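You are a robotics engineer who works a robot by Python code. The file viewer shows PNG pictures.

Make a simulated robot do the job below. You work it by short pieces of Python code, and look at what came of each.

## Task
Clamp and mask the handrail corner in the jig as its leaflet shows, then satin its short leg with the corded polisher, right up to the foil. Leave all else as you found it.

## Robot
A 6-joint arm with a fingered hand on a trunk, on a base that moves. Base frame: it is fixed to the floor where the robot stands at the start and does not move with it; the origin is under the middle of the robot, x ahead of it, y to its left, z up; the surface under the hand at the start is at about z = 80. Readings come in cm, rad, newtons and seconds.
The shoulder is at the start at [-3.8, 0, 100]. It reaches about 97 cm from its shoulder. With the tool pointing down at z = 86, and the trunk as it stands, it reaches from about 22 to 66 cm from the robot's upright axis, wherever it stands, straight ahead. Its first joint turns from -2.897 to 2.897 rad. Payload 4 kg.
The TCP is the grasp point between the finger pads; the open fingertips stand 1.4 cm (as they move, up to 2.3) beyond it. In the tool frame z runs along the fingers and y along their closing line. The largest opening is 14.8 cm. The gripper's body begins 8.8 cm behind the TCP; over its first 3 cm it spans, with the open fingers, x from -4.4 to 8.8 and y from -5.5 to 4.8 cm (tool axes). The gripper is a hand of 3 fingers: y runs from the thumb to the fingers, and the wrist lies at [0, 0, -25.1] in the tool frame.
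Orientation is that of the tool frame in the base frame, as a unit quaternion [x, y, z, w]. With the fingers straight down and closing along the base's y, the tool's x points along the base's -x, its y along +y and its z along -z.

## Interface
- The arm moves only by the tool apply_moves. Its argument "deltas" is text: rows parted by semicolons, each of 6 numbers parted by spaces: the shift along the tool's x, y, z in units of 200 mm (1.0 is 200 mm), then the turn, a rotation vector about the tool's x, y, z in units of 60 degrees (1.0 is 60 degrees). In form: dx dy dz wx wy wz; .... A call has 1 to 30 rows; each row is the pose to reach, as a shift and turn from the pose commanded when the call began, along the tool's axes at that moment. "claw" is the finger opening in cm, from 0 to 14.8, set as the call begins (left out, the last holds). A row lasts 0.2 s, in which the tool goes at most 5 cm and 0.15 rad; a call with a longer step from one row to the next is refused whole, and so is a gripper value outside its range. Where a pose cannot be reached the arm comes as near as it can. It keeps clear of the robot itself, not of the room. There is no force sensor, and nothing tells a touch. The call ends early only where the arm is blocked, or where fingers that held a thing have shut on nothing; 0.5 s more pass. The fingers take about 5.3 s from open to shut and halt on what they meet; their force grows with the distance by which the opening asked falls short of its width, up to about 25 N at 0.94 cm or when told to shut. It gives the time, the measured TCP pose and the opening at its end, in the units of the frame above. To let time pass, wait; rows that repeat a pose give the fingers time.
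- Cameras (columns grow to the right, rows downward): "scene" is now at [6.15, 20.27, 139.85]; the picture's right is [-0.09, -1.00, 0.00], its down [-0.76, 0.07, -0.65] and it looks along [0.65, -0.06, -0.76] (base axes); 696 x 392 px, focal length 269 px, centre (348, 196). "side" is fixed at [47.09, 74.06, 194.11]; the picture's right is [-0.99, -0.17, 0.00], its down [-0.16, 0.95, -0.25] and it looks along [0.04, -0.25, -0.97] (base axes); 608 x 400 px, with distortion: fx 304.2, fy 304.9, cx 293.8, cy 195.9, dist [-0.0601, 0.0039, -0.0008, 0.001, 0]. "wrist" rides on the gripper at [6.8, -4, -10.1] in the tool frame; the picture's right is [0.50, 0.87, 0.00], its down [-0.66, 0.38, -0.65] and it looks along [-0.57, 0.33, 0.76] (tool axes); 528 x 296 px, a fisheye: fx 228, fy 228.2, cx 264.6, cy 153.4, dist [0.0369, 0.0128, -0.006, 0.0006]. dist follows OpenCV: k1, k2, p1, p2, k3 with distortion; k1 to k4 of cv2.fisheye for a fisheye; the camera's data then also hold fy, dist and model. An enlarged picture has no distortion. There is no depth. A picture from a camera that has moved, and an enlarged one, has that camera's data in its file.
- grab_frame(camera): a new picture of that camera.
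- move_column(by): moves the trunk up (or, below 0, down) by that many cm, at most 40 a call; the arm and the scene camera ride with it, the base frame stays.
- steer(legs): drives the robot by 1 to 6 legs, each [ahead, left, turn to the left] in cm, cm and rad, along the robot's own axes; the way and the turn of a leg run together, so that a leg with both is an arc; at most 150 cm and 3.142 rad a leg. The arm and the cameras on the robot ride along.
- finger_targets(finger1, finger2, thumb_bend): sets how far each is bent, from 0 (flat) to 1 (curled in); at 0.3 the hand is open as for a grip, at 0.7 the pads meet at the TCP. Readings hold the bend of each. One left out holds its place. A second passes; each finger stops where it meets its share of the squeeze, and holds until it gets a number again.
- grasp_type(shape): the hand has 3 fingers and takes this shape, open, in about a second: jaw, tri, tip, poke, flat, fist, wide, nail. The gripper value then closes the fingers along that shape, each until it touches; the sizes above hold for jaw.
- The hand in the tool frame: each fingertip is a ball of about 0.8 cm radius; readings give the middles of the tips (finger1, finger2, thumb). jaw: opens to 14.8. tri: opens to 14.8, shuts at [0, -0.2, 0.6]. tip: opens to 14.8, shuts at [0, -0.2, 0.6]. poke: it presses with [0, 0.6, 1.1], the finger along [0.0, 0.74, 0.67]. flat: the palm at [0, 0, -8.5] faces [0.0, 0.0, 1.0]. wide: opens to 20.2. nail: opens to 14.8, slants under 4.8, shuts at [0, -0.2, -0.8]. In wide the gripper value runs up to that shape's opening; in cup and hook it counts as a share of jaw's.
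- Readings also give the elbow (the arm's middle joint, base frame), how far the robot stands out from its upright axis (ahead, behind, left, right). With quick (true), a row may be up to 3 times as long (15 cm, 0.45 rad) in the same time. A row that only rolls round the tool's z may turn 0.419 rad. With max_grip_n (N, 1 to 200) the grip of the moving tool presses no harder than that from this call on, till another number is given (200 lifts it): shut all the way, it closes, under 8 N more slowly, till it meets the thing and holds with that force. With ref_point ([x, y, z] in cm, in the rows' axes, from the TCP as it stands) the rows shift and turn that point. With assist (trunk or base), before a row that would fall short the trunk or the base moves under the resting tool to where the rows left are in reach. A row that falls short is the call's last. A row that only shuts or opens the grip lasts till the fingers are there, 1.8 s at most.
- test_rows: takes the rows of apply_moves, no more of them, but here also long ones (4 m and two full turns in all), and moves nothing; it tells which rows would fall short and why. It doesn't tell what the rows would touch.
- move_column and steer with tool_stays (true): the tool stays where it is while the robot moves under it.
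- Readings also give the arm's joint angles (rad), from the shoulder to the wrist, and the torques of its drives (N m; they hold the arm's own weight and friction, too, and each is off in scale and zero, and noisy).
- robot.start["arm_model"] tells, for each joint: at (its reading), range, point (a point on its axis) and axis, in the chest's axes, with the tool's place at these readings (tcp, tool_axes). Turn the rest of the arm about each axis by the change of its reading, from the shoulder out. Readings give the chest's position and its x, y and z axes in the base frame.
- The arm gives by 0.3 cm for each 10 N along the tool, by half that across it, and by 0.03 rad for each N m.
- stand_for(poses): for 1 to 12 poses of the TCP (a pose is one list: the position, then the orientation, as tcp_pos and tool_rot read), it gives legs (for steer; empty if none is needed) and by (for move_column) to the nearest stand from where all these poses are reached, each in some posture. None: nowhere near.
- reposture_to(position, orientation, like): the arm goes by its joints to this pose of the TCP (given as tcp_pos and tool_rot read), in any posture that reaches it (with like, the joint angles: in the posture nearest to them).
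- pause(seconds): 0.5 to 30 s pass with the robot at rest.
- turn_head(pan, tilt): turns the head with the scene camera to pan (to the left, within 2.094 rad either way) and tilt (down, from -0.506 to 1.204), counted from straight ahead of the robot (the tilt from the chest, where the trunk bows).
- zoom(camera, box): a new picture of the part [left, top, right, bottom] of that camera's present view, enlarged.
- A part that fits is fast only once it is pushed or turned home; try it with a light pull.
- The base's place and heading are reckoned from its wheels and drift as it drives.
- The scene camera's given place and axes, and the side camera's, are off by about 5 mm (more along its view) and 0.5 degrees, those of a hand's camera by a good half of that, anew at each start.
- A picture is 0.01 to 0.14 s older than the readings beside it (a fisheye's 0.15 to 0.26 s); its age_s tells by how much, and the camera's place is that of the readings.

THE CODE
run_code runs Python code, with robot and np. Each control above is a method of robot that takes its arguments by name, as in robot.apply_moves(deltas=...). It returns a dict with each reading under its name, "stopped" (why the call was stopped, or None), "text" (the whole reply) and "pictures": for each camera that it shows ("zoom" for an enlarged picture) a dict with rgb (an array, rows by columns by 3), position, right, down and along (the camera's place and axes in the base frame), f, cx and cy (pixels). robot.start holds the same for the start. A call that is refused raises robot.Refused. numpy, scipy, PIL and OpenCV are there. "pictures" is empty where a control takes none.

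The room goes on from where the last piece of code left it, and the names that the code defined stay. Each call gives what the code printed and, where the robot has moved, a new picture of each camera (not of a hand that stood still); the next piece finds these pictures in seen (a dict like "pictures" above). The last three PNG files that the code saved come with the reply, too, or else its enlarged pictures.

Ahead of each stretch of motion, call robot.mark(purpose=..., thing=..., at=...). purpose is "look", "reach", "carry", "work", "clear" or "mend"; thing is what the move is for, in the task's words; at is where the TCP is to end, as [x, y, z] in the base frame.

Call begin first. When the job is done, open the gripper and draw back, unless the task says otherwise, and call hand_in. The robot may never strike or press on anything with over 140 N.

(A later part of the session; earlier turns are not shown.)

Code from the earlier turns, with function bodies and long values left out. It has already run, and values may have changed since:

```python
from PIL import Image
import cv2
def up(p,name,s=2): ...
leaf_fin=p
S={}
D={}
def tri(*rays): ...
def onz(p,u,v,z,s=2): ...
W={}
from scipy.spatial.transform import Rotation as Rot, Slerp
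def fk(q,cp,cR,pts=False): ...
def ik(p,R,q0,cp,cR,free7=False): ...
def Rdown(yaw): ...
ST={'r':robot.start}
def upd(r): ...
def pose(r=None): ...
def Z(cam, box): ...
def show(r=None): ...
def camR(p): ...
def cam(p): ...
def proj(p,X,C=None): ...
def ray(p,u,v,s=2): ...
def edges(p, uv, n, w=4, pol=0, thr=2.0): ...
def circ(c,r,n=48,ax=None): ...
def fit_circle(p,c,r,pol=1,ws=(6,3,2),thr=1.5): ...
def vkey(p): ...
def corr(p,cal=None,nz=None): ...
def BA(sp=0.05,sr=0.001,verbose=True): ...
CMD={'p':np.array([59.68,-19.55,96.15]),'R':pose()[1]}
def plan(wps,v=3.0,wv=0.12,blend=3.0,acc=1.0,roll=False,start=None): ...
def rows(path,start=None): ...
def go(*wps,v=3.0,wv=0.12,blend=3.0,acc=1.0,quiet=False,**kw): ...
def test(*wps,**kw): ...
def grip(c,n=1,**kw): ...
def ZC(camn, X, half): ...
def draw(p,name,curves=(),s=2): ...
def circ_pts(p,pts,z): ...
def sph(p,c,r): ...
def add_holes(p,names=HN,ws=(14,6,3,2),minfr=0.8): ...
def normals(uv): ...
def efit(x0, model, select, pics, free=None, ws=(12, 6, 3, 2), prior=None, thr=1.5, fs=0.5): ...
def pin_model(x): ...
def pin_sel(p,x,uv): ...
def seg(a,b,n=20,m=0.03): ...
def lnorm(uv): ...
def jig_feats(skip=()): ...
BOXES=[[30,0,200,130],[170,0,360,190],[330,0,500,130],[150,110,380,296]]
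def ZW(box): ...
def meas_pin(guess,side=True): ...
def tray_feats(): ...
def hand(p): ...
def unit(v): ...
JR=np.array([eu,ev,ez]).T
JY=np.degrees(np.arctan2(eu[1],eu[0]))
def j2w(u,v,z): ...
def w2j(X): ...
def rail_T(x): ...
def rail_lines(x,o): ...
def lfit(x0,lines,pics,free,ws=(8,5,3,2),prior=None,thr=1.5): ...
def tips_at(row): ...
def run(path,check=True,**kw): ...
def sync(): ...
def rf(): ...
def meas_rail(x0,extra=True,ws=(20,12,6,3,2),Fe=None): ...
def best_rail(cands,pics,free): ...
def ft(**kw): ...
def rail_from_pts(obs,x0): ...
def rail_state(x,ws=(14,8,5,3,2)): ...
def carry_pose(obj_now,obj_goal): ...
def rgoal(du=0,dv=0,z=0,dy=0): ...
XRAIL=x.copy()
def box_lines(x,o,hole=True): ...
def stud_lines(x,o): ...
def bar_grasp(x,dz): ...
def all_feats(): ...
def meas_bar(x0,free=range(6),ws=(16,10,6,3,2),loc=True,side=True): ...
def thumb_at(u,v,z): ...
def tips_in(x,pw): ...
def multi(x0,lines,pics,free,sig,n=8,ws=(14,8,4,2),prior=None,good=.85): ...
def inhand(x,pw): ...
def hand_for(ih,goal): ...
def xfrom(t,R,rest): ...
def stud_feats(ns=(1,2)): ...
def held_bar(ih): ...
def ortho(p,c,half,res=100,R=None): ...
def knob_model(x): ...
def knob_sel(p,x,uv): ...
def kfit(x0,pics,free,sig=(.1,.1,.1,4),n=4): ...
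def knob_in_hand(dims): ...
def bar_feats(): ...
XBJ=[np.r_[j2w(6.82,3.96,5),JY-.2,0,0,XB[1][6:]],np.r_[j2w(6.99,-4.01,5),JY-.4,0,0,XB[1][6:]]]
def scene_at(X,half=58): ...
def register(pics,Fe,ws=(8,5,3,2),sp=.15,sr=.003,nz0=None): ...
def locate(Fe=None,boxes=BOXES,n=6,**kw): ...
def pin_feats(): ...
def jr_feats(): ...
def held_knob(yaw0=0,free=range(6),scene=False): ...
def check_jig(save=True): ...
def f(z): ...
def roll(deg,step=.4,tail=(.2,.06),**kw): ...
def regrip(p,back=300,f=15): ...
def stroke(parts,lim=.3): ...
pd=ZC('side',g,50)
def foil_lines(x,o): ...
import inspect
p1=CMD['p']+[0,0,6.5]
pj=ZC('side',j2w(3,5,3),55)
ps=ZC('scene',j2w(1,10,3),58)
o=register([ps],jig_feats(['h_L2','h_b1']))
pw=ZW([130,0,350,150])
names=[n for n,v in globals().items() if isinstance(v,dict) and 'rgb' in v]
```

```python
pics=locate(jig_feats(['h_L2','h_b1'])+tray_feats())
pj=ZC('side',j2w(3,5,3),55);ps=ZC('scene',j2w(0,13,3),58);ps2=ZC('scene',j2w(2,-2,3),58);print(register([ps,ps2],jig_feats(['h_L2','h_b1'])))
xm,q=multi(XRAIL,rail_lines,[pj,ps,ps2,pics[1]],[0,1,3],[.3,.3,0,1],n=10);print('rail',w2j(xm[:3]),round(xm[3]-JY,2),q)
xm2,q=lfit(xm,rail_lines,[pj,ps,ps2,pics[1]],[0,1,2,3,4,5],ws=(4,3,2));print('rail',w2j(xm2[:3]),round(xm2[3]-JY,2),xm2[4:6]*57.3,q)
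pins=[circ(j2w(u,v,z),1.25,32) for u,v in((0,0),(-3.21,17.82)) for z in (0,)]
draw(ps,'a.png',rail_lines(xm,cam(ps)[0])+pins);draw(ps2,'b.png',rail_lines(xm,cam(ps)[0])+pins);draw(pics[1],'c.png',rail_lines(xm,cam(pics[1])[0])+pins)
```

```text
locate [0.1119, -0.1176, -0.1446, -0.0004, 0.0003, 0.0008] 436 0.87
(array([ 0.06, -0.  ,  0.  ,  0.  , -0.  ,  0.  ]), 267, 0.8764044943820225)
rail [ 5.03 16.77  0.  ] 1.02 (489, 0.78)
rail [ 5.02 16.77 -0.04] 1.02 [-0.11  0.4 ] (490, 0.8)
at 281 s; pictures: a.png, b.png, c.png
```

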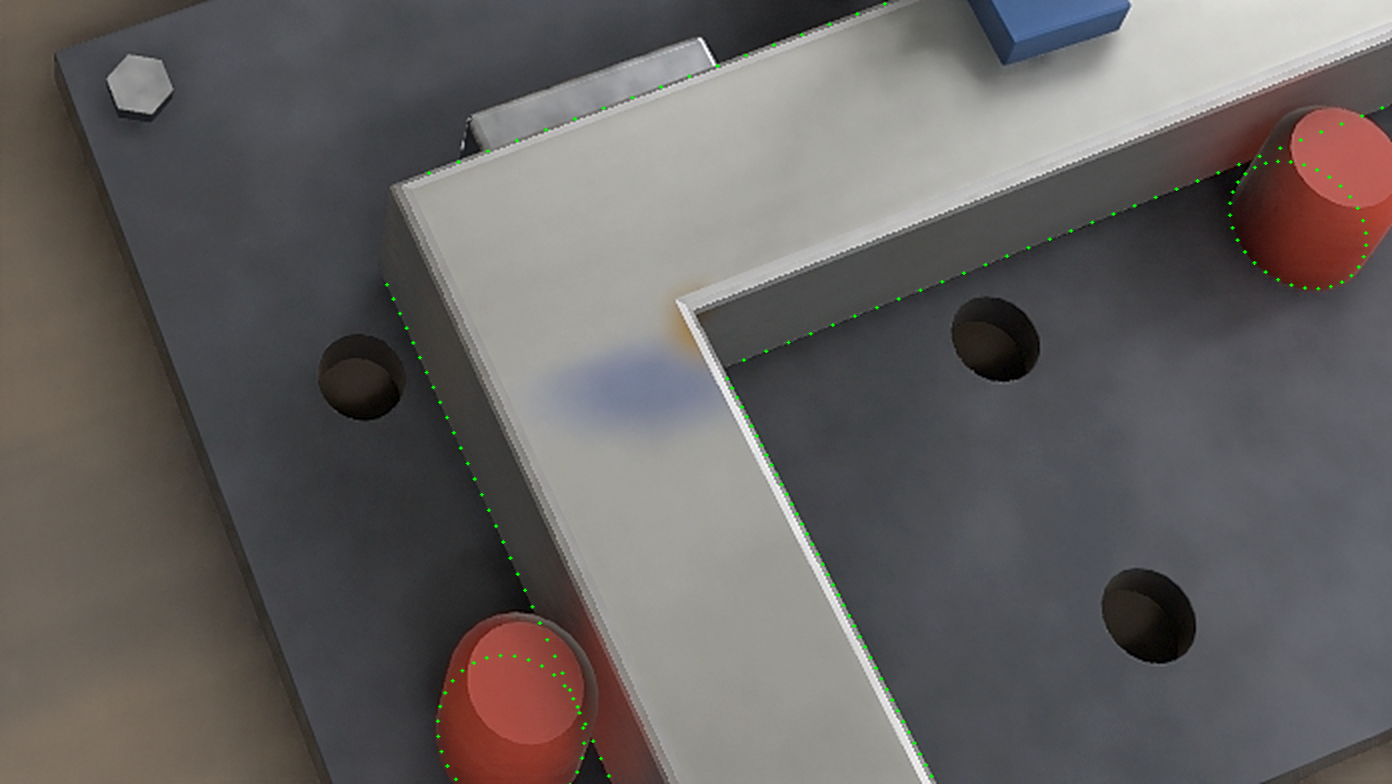

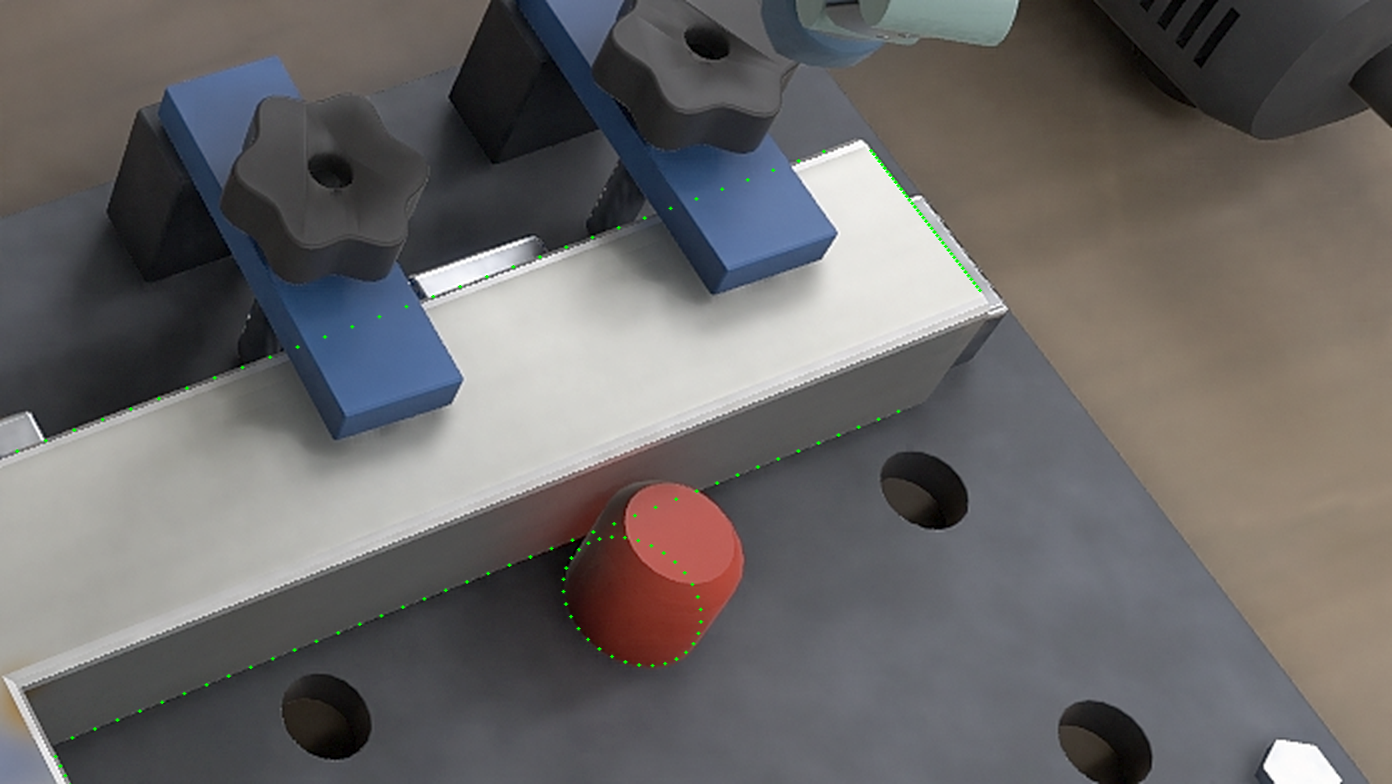

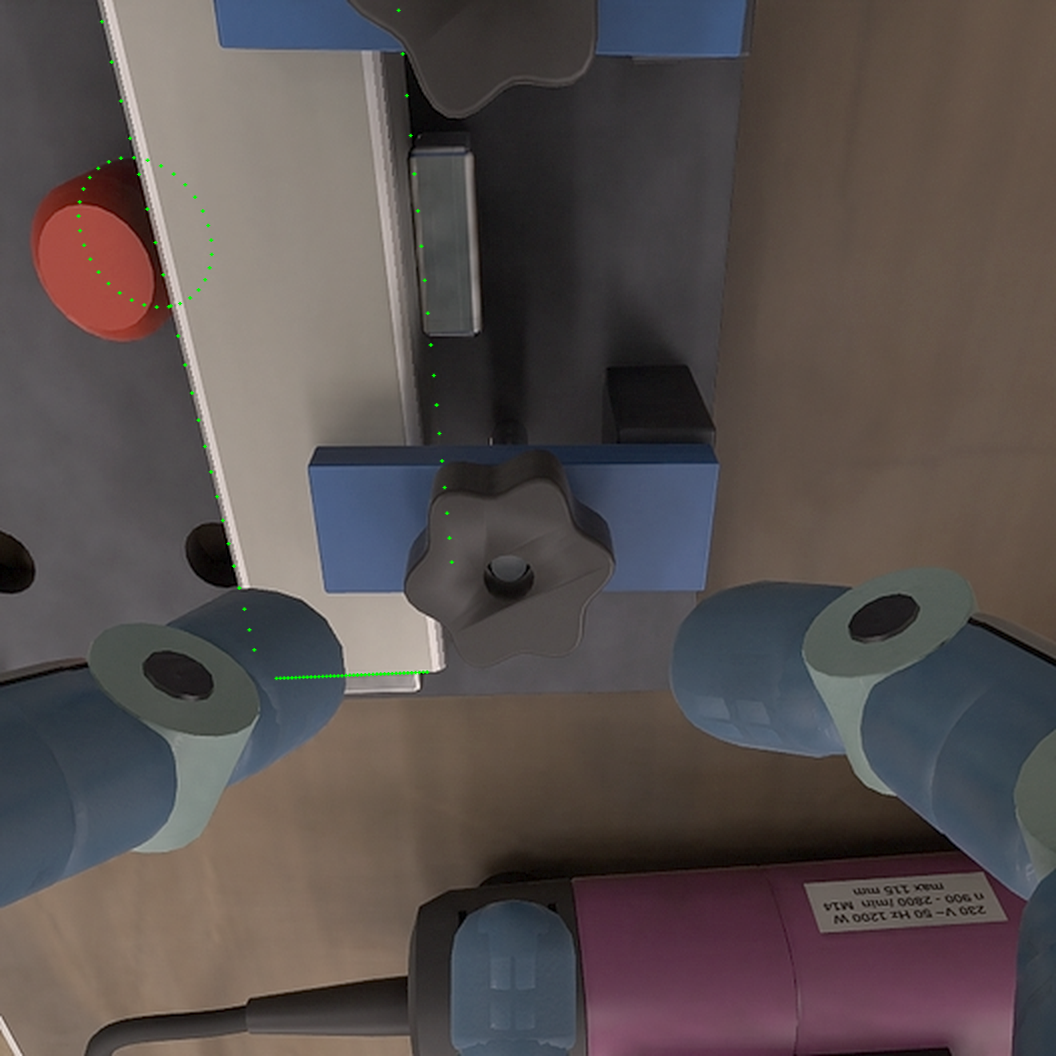

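```python
for xb in XBJ: print(w2j(np.array(xb[:3])),xb[3]-JY,xb[4:])
for n in ['bs','o','xm']: print(n,globals().get(n))
p=ZC('side',j2w(6.9,0,5),22);draw(p,'a.png',[])
p=ZC('scene',j2w(6.9,0,5),36);draw(p,'b.png',[])
draw(leaf_fin,'c.png',[]) if 'C' in leaf_fin else Image.fromarray(leaf_fin['rgb']).resize((1392,784),Image.LANCZOS).save('c.png')
```

```text
[6.83 3.97 5.  ] -0.578471599686023 [0.   0.   7.2  2.4  1.   0.49]
[ 6.99 -4.01  5.  ] -0.40000000000000036 [0.   0.   7.2  2.4  1.   0.49]
bs [array([48.78, -2.05, 86.25,  4.67,  0.  ,  0.  ,  7.2 ,  2.4 ,  1.  ,  0.49]), array([49.69, -9.97, 86.25,  4.81,  0.  ,  0.  ,  7.2 ,  2.4 ,  1.  ,  0.49])]
o (array([ 0.07,  0.05, -0.03,  0.  , -0.  ,  0.  ]), 154, 0.961038961038961)
xm [45.82 10.53 81.25  6.27  0.    0.   24.2  12.2   4.  ]
at 281 s; pictures: a.png, b.png, c.png
```

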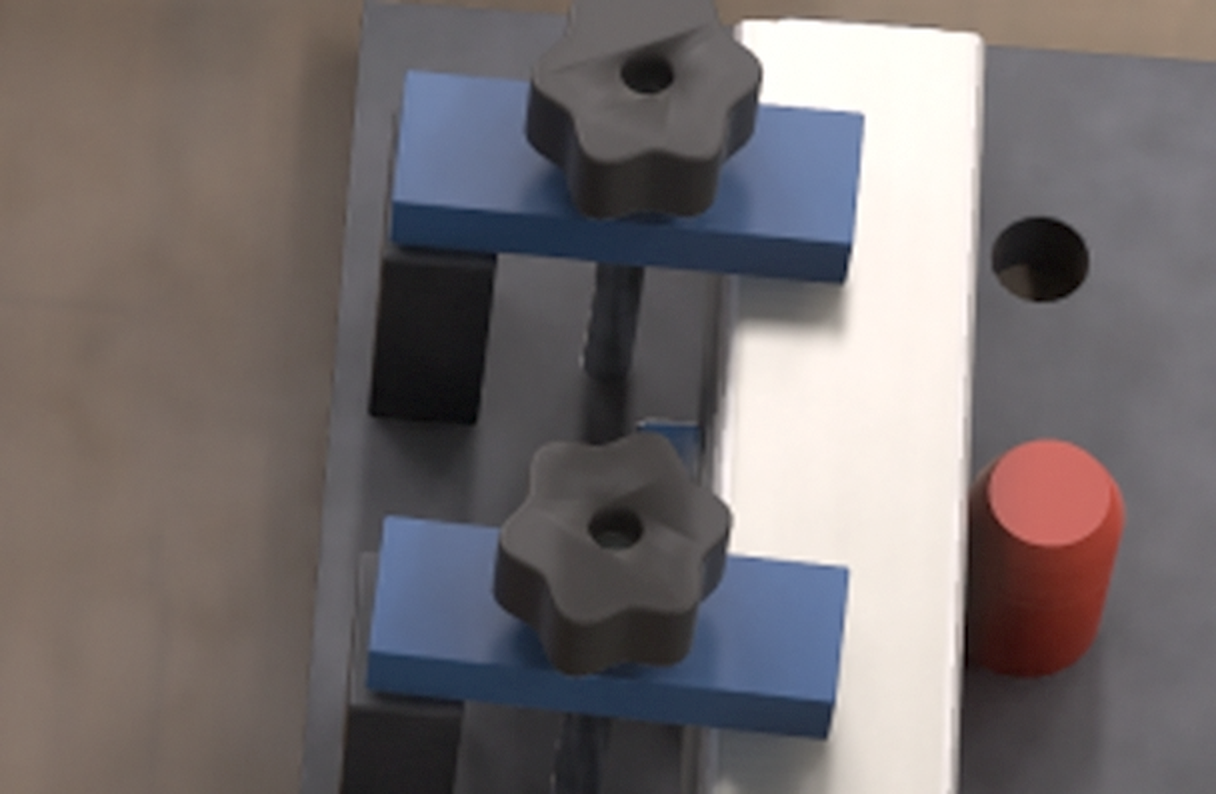

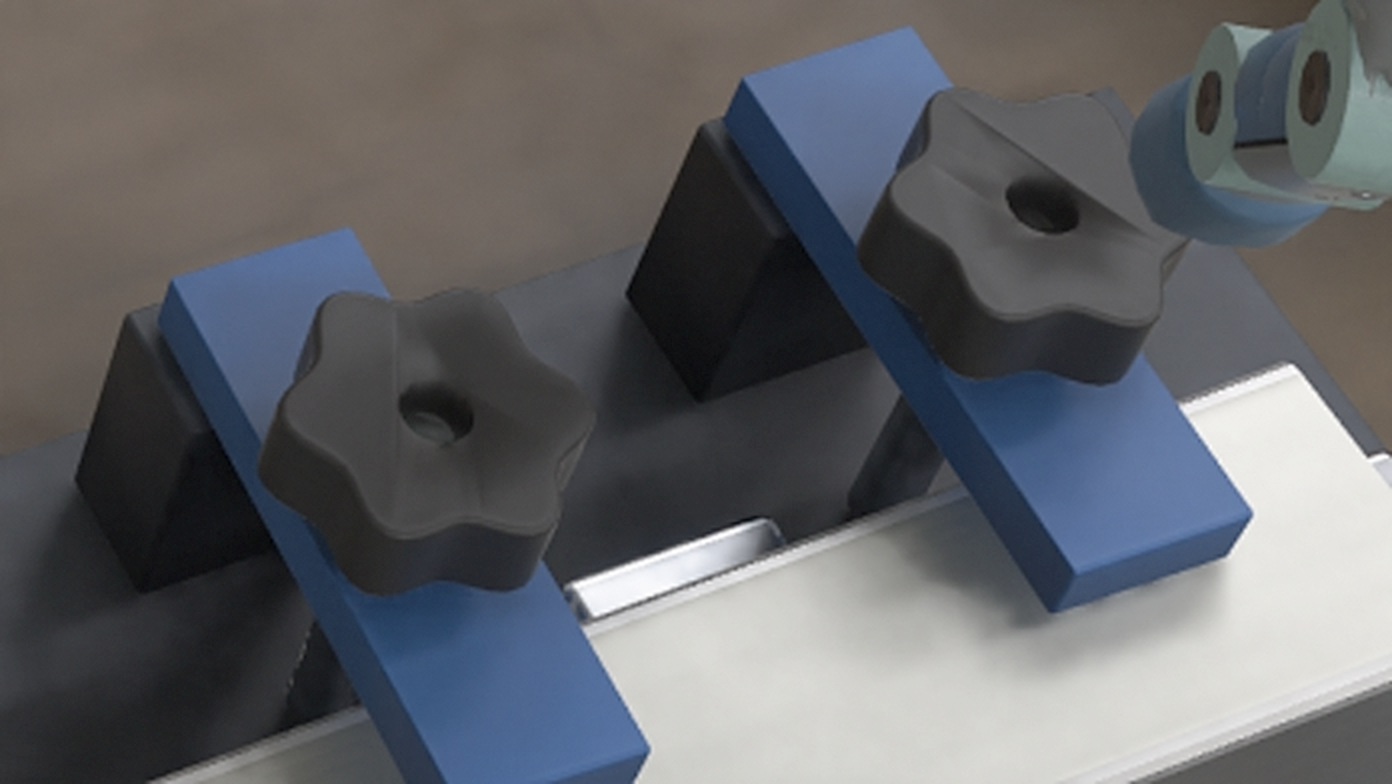

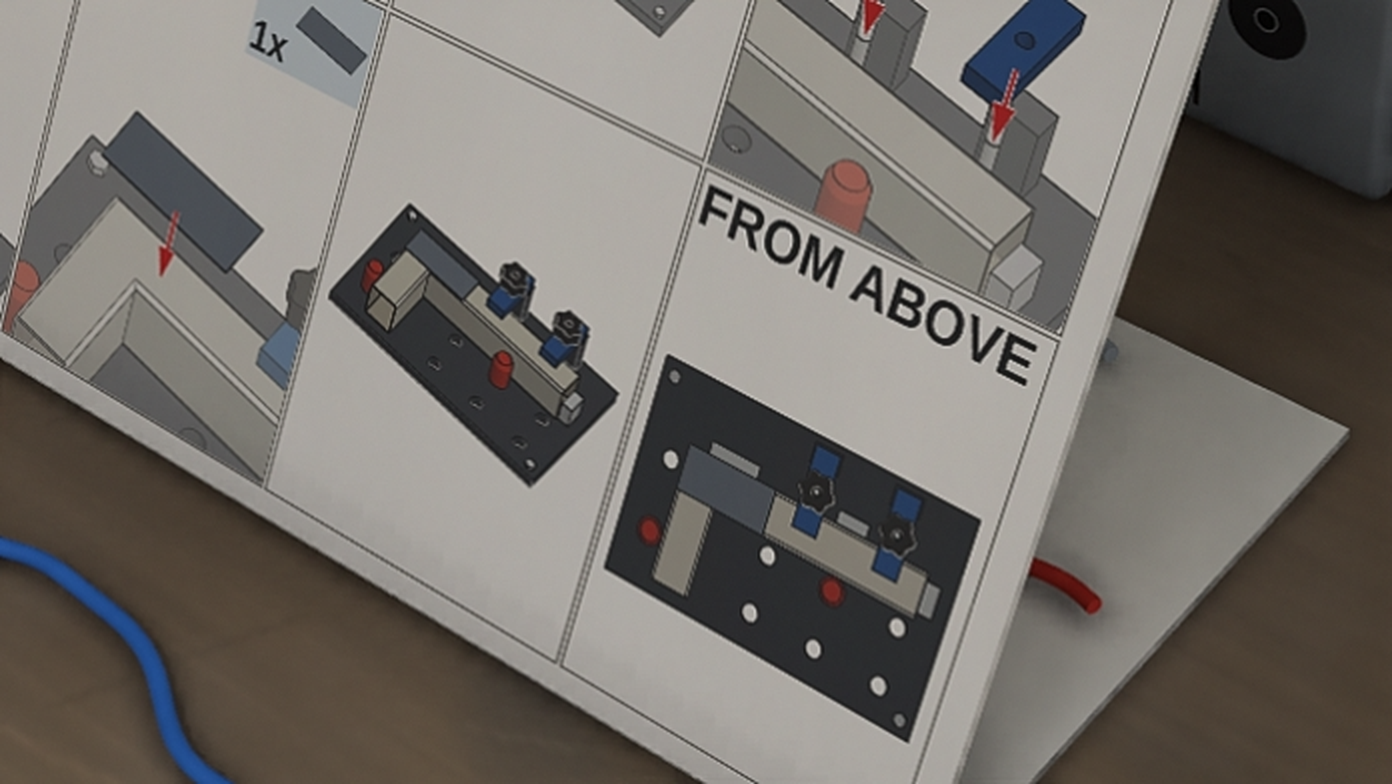

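```python
pa=ZC('side',j2w(6.9,0,5),22);pb=ZC('scene',j2w(6.9,0,5),36)
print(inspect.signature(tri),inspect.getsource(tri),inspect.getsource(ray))
draw(pd,'a.png',rail_lines(XRAIL,cam(pd)[0]))
for k,n in (('stC','b.png'),('stD','c.png')):
    p=W[k]; p=p[1] if isinstance(p,list) else p
    draw(p,n,rail_lines(XRAIL,cam(p)[0]))
print({k:(type(v).__name__,len(v)) for k,v in W.items()})
```

```text
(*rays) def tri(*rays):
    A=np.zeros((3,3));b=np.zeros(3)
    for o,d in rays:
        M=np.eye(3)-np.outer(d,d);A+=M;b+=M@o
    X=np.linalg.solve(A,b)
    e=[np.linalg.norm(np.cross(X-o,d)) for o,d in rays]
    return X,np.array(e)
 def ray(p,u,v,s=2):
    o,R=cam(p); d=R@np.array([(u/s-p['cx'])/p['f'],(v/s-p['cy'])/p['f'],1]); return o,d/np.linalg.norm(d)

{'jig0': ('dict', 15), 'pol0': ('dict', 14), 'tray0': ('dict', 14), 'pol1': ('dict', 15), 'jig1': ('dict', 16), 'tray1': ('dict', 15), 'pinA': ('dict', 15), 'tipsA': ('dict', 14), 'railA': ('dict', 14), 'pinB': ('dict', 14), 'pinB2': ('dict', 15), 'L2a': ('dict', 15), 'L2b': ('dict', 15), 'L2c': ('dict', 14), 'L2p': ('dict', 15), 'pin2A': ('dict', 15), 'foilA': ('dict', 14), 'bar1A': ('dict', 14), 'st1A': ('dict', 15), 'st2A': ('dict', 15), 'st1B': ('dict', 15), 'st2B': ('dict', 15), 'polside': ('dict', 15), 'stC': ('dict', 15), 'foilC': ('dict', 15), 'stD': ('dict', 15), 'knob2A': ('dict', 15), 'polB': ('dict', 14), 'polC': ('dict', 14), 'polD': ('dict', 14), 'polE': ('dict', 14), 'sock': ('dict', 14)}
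at 281 s; pictures: a.png, b.png, c.png
```

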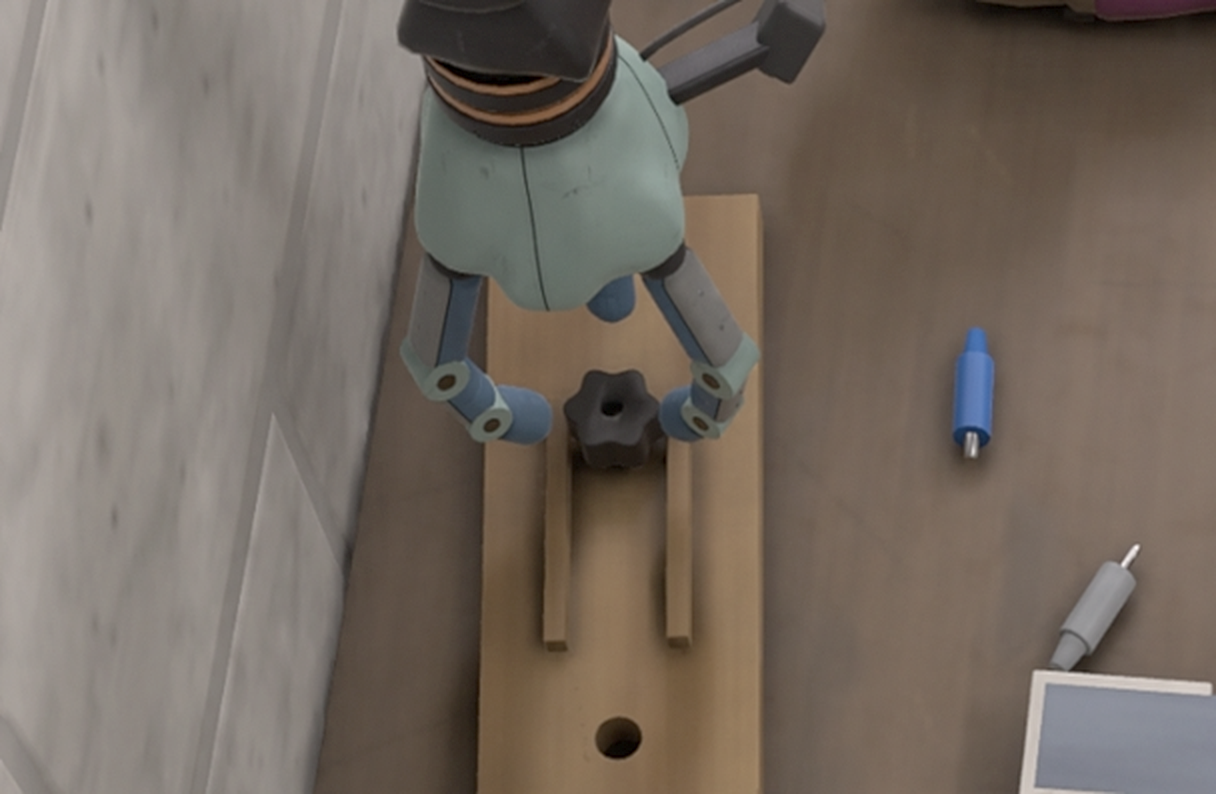

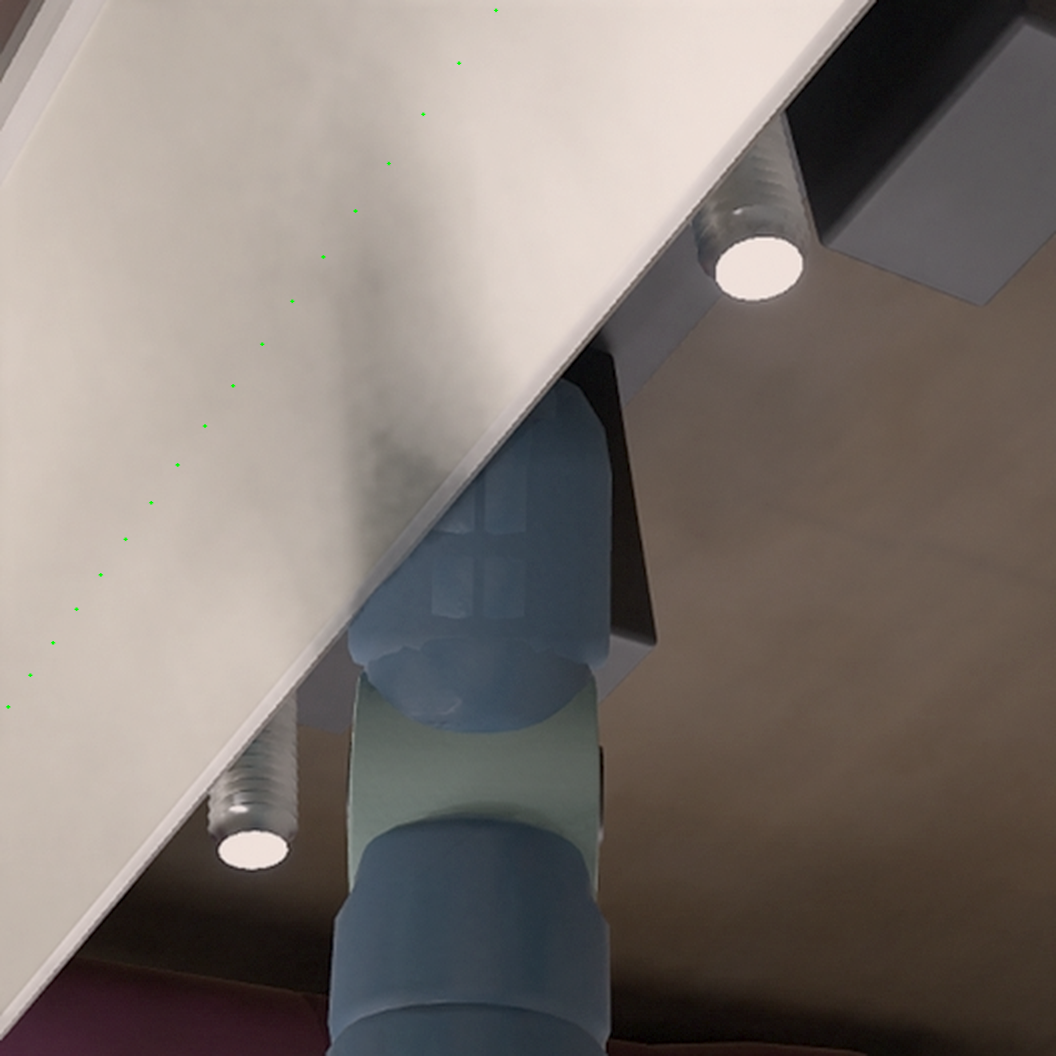

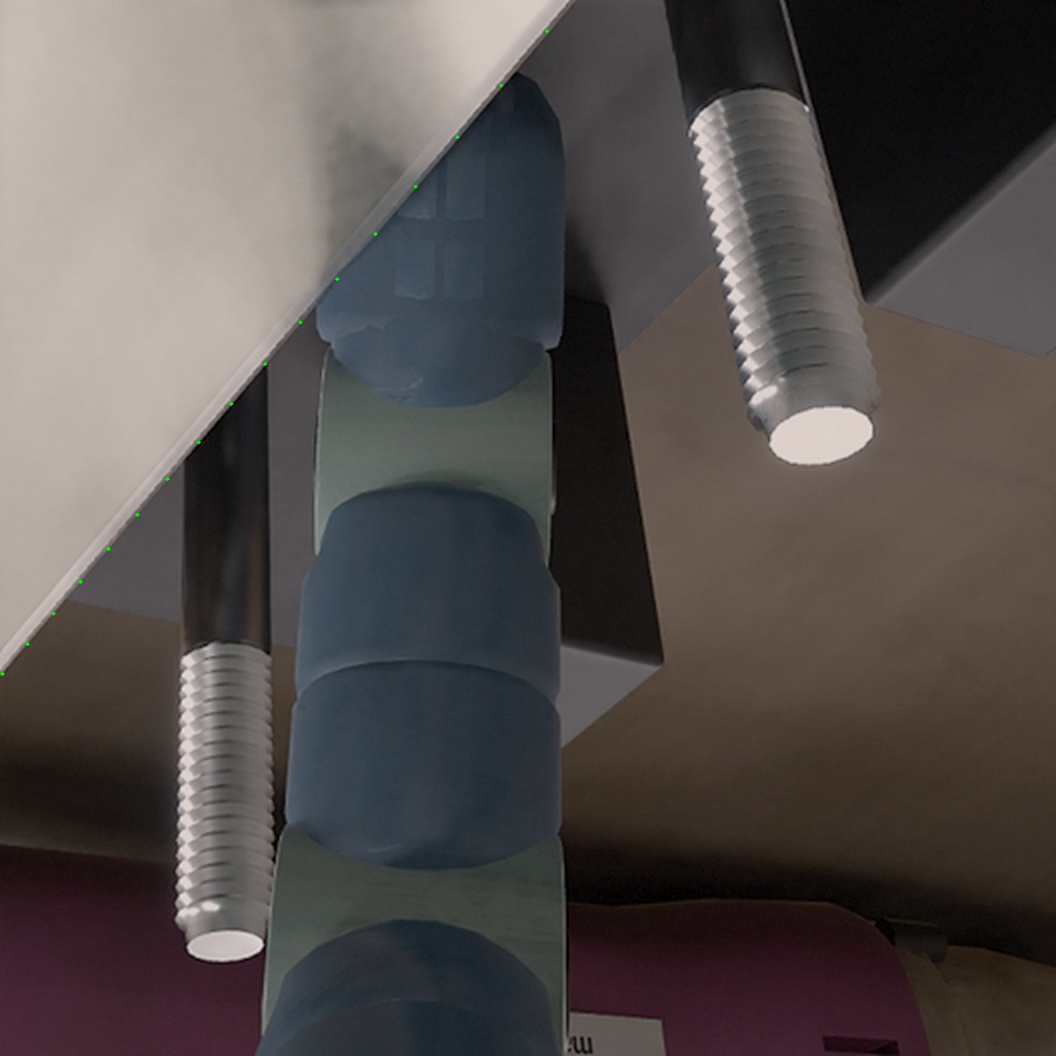

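```python
for a,b in (((614,527),(436,414)),((647,73),(1042,205))):
    X,e=tri(ray(pa,*a),ray(pb,*b));print(w2j(X),e)
XR1=xm.copy()
def tipsj(tcp,psi,rs):
    return [np.round(np.array(tcp[:2])+r*np.array([np.cos(np.radians(a+psi-JY)),np.sin(np.radians(a+psi-JY))]),2).tolist() for a,r in zip((150,30,-90),rs)]
for tcp,r in (((3.9,13.2),5.0),((3.7,13.3),4.85),((4.4,12.9),5.4)): print(tipsj(tcp,-54.75,[r]*3))
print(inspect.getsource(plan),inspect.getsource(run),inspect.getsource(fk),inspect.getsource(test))
```

```text
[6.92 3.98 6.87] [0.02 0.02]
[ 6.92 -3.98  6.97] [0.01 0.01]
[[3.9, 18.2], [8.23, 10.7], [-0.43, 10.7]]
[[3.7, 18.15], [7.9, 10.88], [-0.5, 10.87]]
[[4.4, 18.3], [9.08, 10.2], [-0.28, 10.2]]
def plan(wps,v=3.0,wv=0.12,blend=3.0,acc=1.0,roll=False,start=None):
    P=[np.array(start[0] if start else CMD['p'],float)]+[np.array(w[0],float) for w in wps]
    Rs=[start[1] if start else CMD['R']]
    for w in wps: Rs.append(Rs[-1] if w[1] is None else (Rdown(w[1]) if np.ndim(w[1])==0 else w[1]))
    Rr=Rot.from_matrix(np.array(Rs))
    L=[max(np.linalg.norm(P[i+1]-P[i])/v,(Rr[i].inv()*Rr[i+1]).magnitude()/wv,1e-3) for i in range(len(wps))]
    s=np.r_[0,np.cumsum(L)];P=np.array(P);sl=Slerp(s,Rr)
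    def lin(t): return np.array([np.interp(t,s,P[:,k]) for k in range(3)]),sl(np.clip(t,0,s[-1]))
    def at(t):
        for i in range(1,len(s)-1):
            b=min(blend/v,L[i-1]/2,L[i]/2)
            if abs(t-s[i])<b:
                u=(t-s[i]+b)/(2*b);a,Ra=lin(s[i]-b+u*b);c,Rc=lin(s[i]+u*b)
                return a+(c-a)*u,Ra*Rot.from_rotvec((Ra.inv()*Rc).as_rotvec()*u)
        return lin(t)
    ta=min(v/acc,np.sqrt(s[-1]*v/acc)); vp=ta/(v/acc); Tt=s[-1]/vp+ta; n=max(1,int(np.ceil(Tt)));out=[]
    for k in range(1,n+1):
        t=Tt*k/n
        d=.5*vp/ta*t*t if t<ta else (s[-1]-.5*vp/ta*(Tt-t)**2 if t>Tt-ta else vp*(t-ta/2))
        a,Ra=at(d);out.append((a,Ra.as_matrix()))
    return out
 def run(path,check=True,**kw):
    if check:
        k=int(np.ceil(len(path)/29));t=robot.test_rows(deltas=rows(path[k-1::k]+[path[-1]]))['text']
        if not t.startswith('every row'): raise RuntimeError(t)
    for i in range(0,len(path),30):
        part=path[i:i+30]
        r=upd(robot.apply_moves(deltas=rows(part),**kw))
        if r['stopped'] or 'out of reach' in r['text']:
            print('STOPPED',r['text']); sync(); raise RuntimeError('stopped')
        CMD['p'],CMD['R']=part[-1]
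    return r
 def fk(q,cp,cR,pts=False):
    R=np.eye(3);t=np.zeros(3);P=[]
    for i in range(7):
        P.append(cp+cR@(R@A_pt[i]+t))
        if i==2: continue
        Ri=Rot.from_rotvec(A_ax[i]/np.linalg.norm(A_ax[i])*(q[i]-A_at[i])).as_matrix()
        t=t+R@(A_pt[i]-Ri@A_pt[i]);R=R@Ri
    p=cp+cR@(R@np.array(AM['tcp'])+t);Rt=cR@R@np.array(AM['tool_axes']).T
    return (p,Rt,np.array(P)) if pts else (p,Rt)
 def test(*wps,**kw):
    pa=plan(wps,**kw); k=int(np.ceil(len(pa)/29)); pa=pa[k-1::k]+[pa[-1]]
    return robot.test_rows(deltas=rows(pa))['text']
at 281 s; pictures: none, as the robot has not moved
```

```python
pk=[ZC('wrist',j2w(6.91,4,6.9),28),ZC('wrist',j2w(6.91,-4,6.9),28)]
def bore(x,o): return [circ(np.array(x[:3]),x[3],32)]
ims=[]
for k,v in enumerate((4,-4)):
    x0=np.r_[j2w(6.91,v,6.9),.43]
    for ps_ in ([pa,pb],[pa,pb,pk[k]]):
        x,q=lfit(x0,bore,ps_,[0,1,2,3],ws=(8,5,3,2));print(w2j(x[:3]),x[3],q)
    row=[]
    for p in (pa,pb,pk[k]):
        im=ortho(p,j2w(6.91,v,6.9),2.3,100,JR);im=(255*(im/255.)**.6).astype(np.uint8);cv2.circle(im,(230,230),43,(0,255,0),1);row.append(im)
    ims.append(np.hstack(row))
Image.fromarray(np.vstack(ims)).save('a.png');draw(pk[1],'b.png',[])
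```

```text
[6.91 4.   6.93] 0.39956123971261076 (63, 0.71)
[6.91 4.   6.93] 0.39956123971261076 (63, 0.71)
[ 6.91 -4.    6.96] 0.3995508578564672 (64, 0.73)
[ 6.93 -3.99  6.99] 0.421532731714573 (95, 0.55)
at 281 s; pictures: a.png, b.png
```

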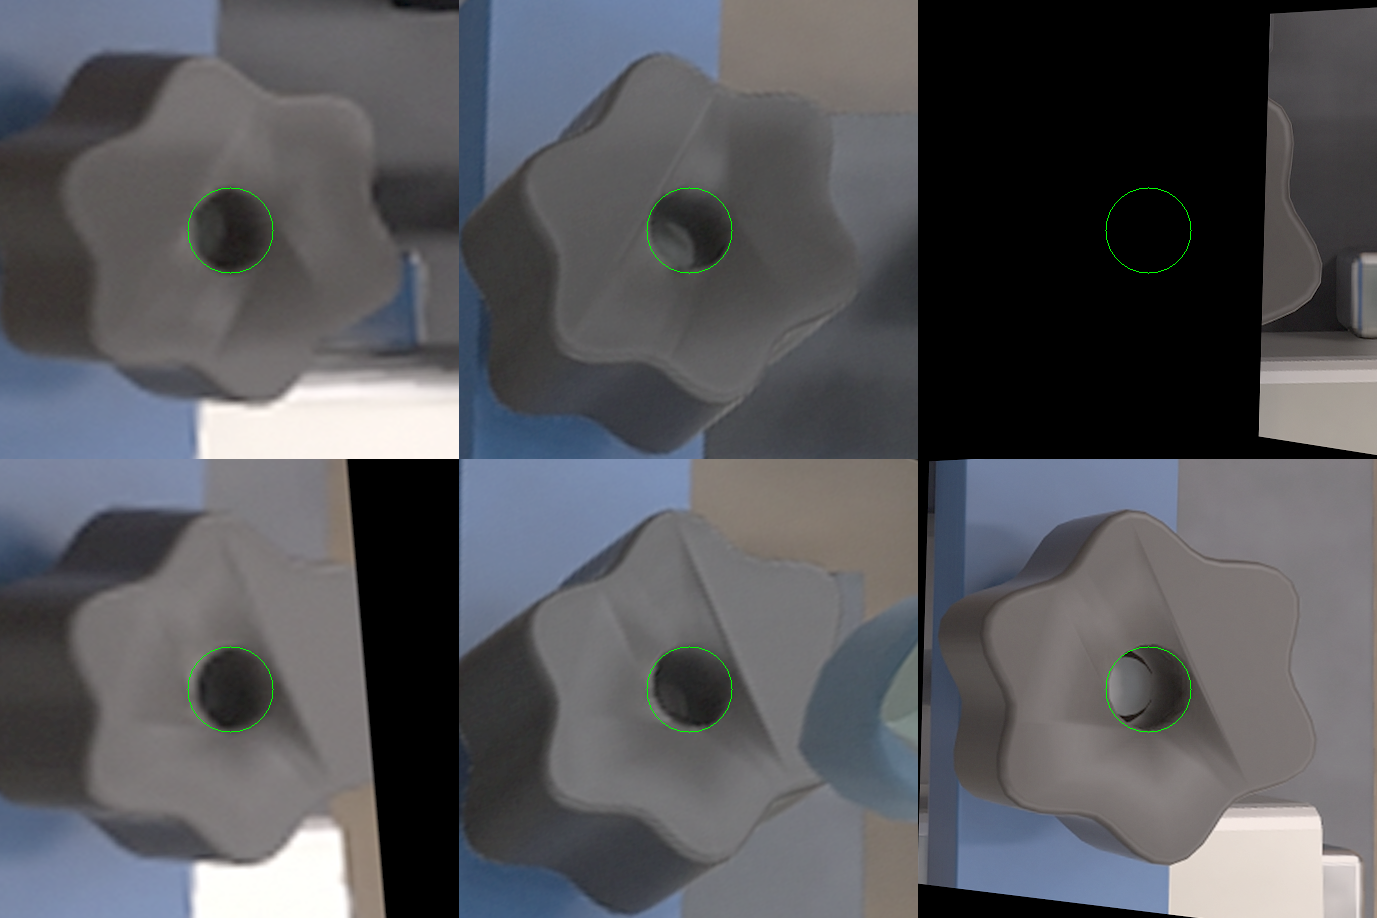

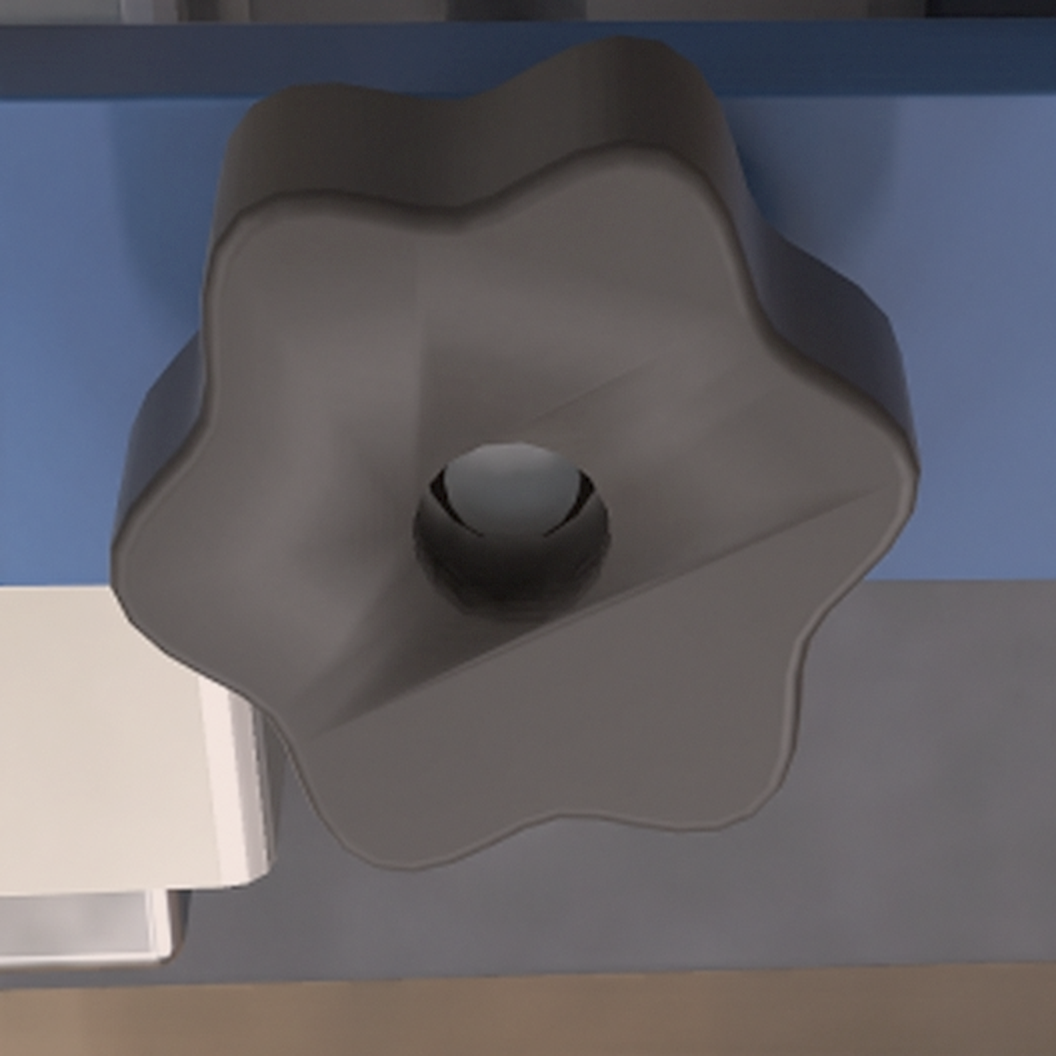

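```python
P0=j2w(4.1,13.15,3.45)
robot.mark(purpose='mend',thing='handrail corner',at=P0.tolist())
go((j2w(4.3,12.5,12.5),-58),(j2w(4.1,13.15,8),-54.75),(P0,-54.75),v=2.6,claw=8.4)
XR0=XRAIL.copy();XRAIL=XR1.copy()
pics=locate(jr_feats());print(w2j(hand(pics[0])[0]));tips_in(XRAIL,pics[0])
TAU0=np.array(ST['r']['joint torques'])
```

```text
t 283.9 tcp [45.23  6.75 84.62] yaw -54.92 zax [-0.0018, -0.0036, -1.0] w 8.35 stopped None
  q [-0.147, -0.044, 0.0, 2.409, -0.056, 0.583, -0.421] tau [0.77, -10.44, -0.41, -5.0, 0.13, -0.03, 0.07] 
  bend [0.48, 0.47, 0.47] tips [[4.26, 2.48, 0.66], [-4.31, 2.55, 0.59], [0.0, -4.99, 0.61]] chest [11.06, 2.56, 100.74]
  meas-cmd [ 0.   -0.09 -0.08] [-0.0036, 0.0018, -0.003]
locate [0.11, -0.0932, 0.2293, 0.0003, -0.0014, -0.0001] 607 0.77
[ 4.08 13.13  3.6 ]
tips in part [[-0.9, 1.3, 2.93], [3.3, -6.17, 3.0], [-5.39, -6.04, 3.01]]
at 284 s; pictures: scene, wrist, side, 888_zoom.png, 889_zoom.png, 890_zoom.png
```

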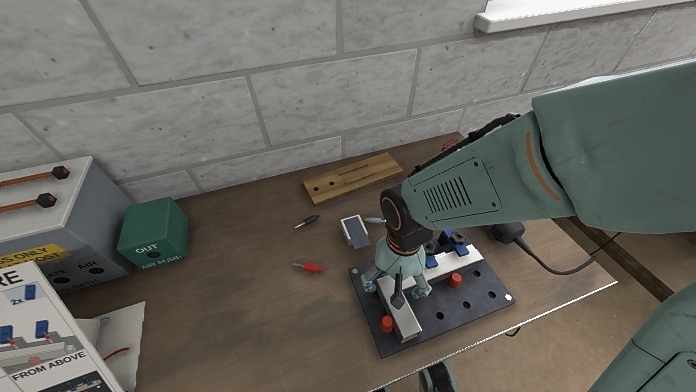

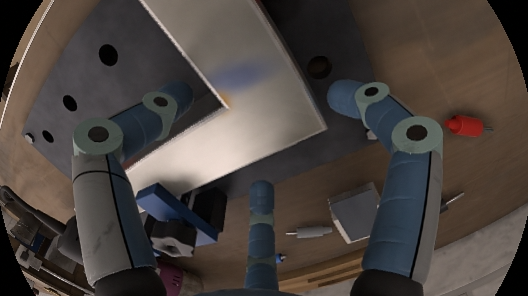

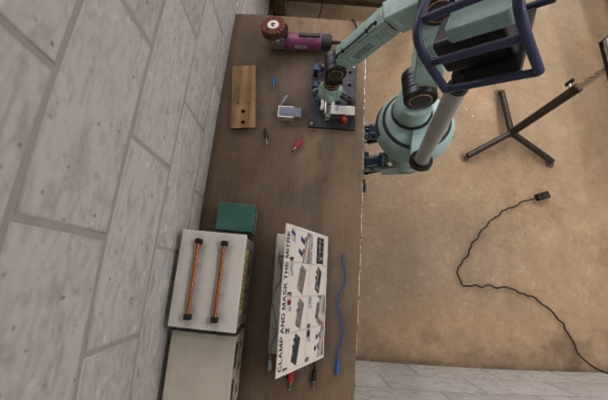

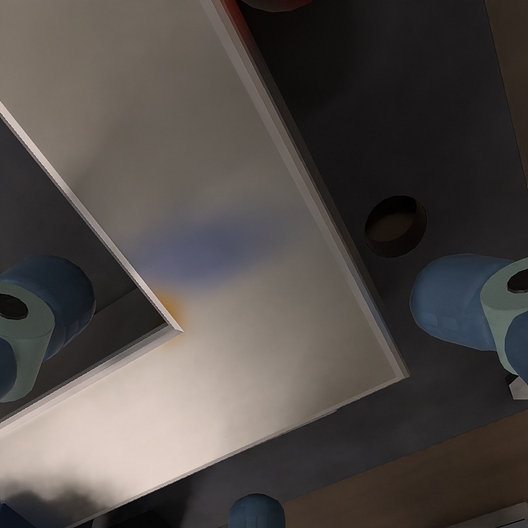

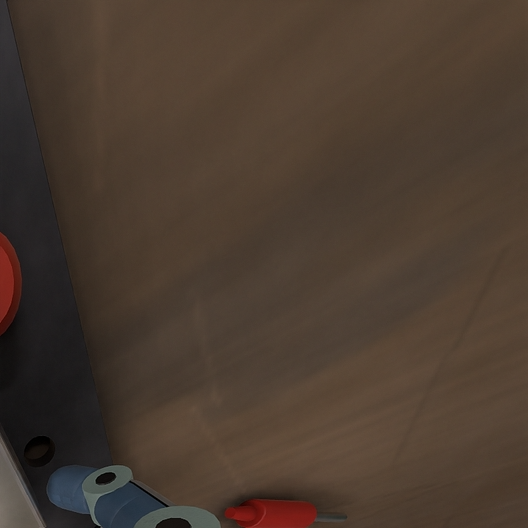

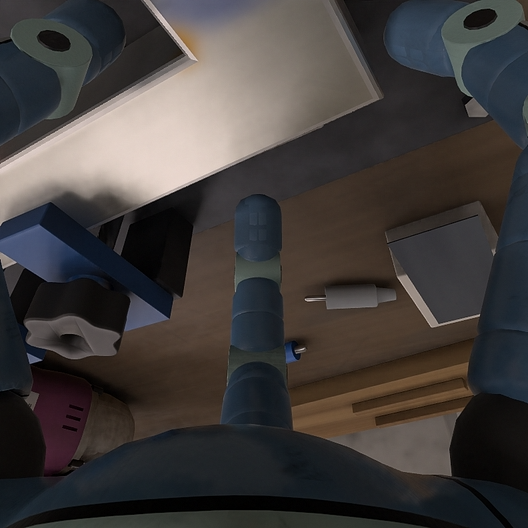

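```python
def jac(X=None,r=None):
    r=r or ST['r'];q=np.array(r['joint angles']);cp=np.array(r['chest position']);cR=np.array(r['chest axes']).T
    p0,R0=fk(q,cp,cR);X=p0 if X is None else np.array(X);J=np.zeros((6,7))
    for i in range(7):
        q2=q.copy();q2[i]+=1e-5;p,R=fk(q2,cp,cR);w=Rot.from_matrix(R@R0.T).as_rotvec()/1e-5
        J[:3,i]=((p-p0)/1e-5+np.cross(w,X-p0))/100;J[3:,i]=w
    return J
SIG=np.array([1.2,1.2,99,.8,.12,.12,.12])
def force(tau0,X=None,sig=SIG):
    d=np.array(ST['r']['joint torques'])-tau0;J=jac(X)[:3].T
    return np.linalg.lstsq(J/sig[:,None],d/sig,rcond=None)[0]
def rail_now():
    pj=ZC('side',j2w(3,5,3),55);ps=ZC('scene',j2w(0,13,3),58);ps2=ZC('scene',j2w(2,-2,3),58);register([ps,ps2],jig_feats(['h_L2','h_b1']))
    xm,q=multi((XR0+XR1)/2,rail_lines,[pj,ps,ps2],[0,1,3],[.15,.15,0,.5],n=8);print('rail',w2j(xm[:3]),round(xm[3]-JY,2),q);return xm
P1=j2w(5.3,12.0,3.45)
robot.mark(purpose='mend',thing='handrail corner',at=P1.tolist())
go((P1,None),v=.4,acc=.4)
print('F jig',JR.T@force(TAU0,j2w(2.5,13.5,3),np.array([1.2,1.2,99,.8,.12,.12,9])));xm=rail_now()
```

```text
t 285.6 tcp [46.32  5.78 84.7 ] yaw -55.03 zax [-0.0036, -0.0026, -1.0] w 8.31 stopped None
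  q [-0.11, -0.021, 0.0, 2.375, -0.04, 0.593, -0.468] tau [2.02, -11.24, -0.37, -7.53, -0.66, -1.23, 0.04] 
  bend [0.46, 0.51, 0.47] tips [[4.61, 2.47, 0.61], [-3.81, 2.25, 0.52], [-0.02, -5.17, 0.65]] chest [11.01, 2.59, 100.74]
  meas-cmd [-0.21 -0.02 -0.  ] [-0.0026, 0.0036, -0.0048]
F jig [ 4.94 -4.86 -0.08]
rail [ 5.04 16.77  0.  ] 0.98 (352, 0.69)
at 286 s; pictures: scene, wrist, side, 895_zoom.png, 897_zoom.png, 899_zoom.png
```

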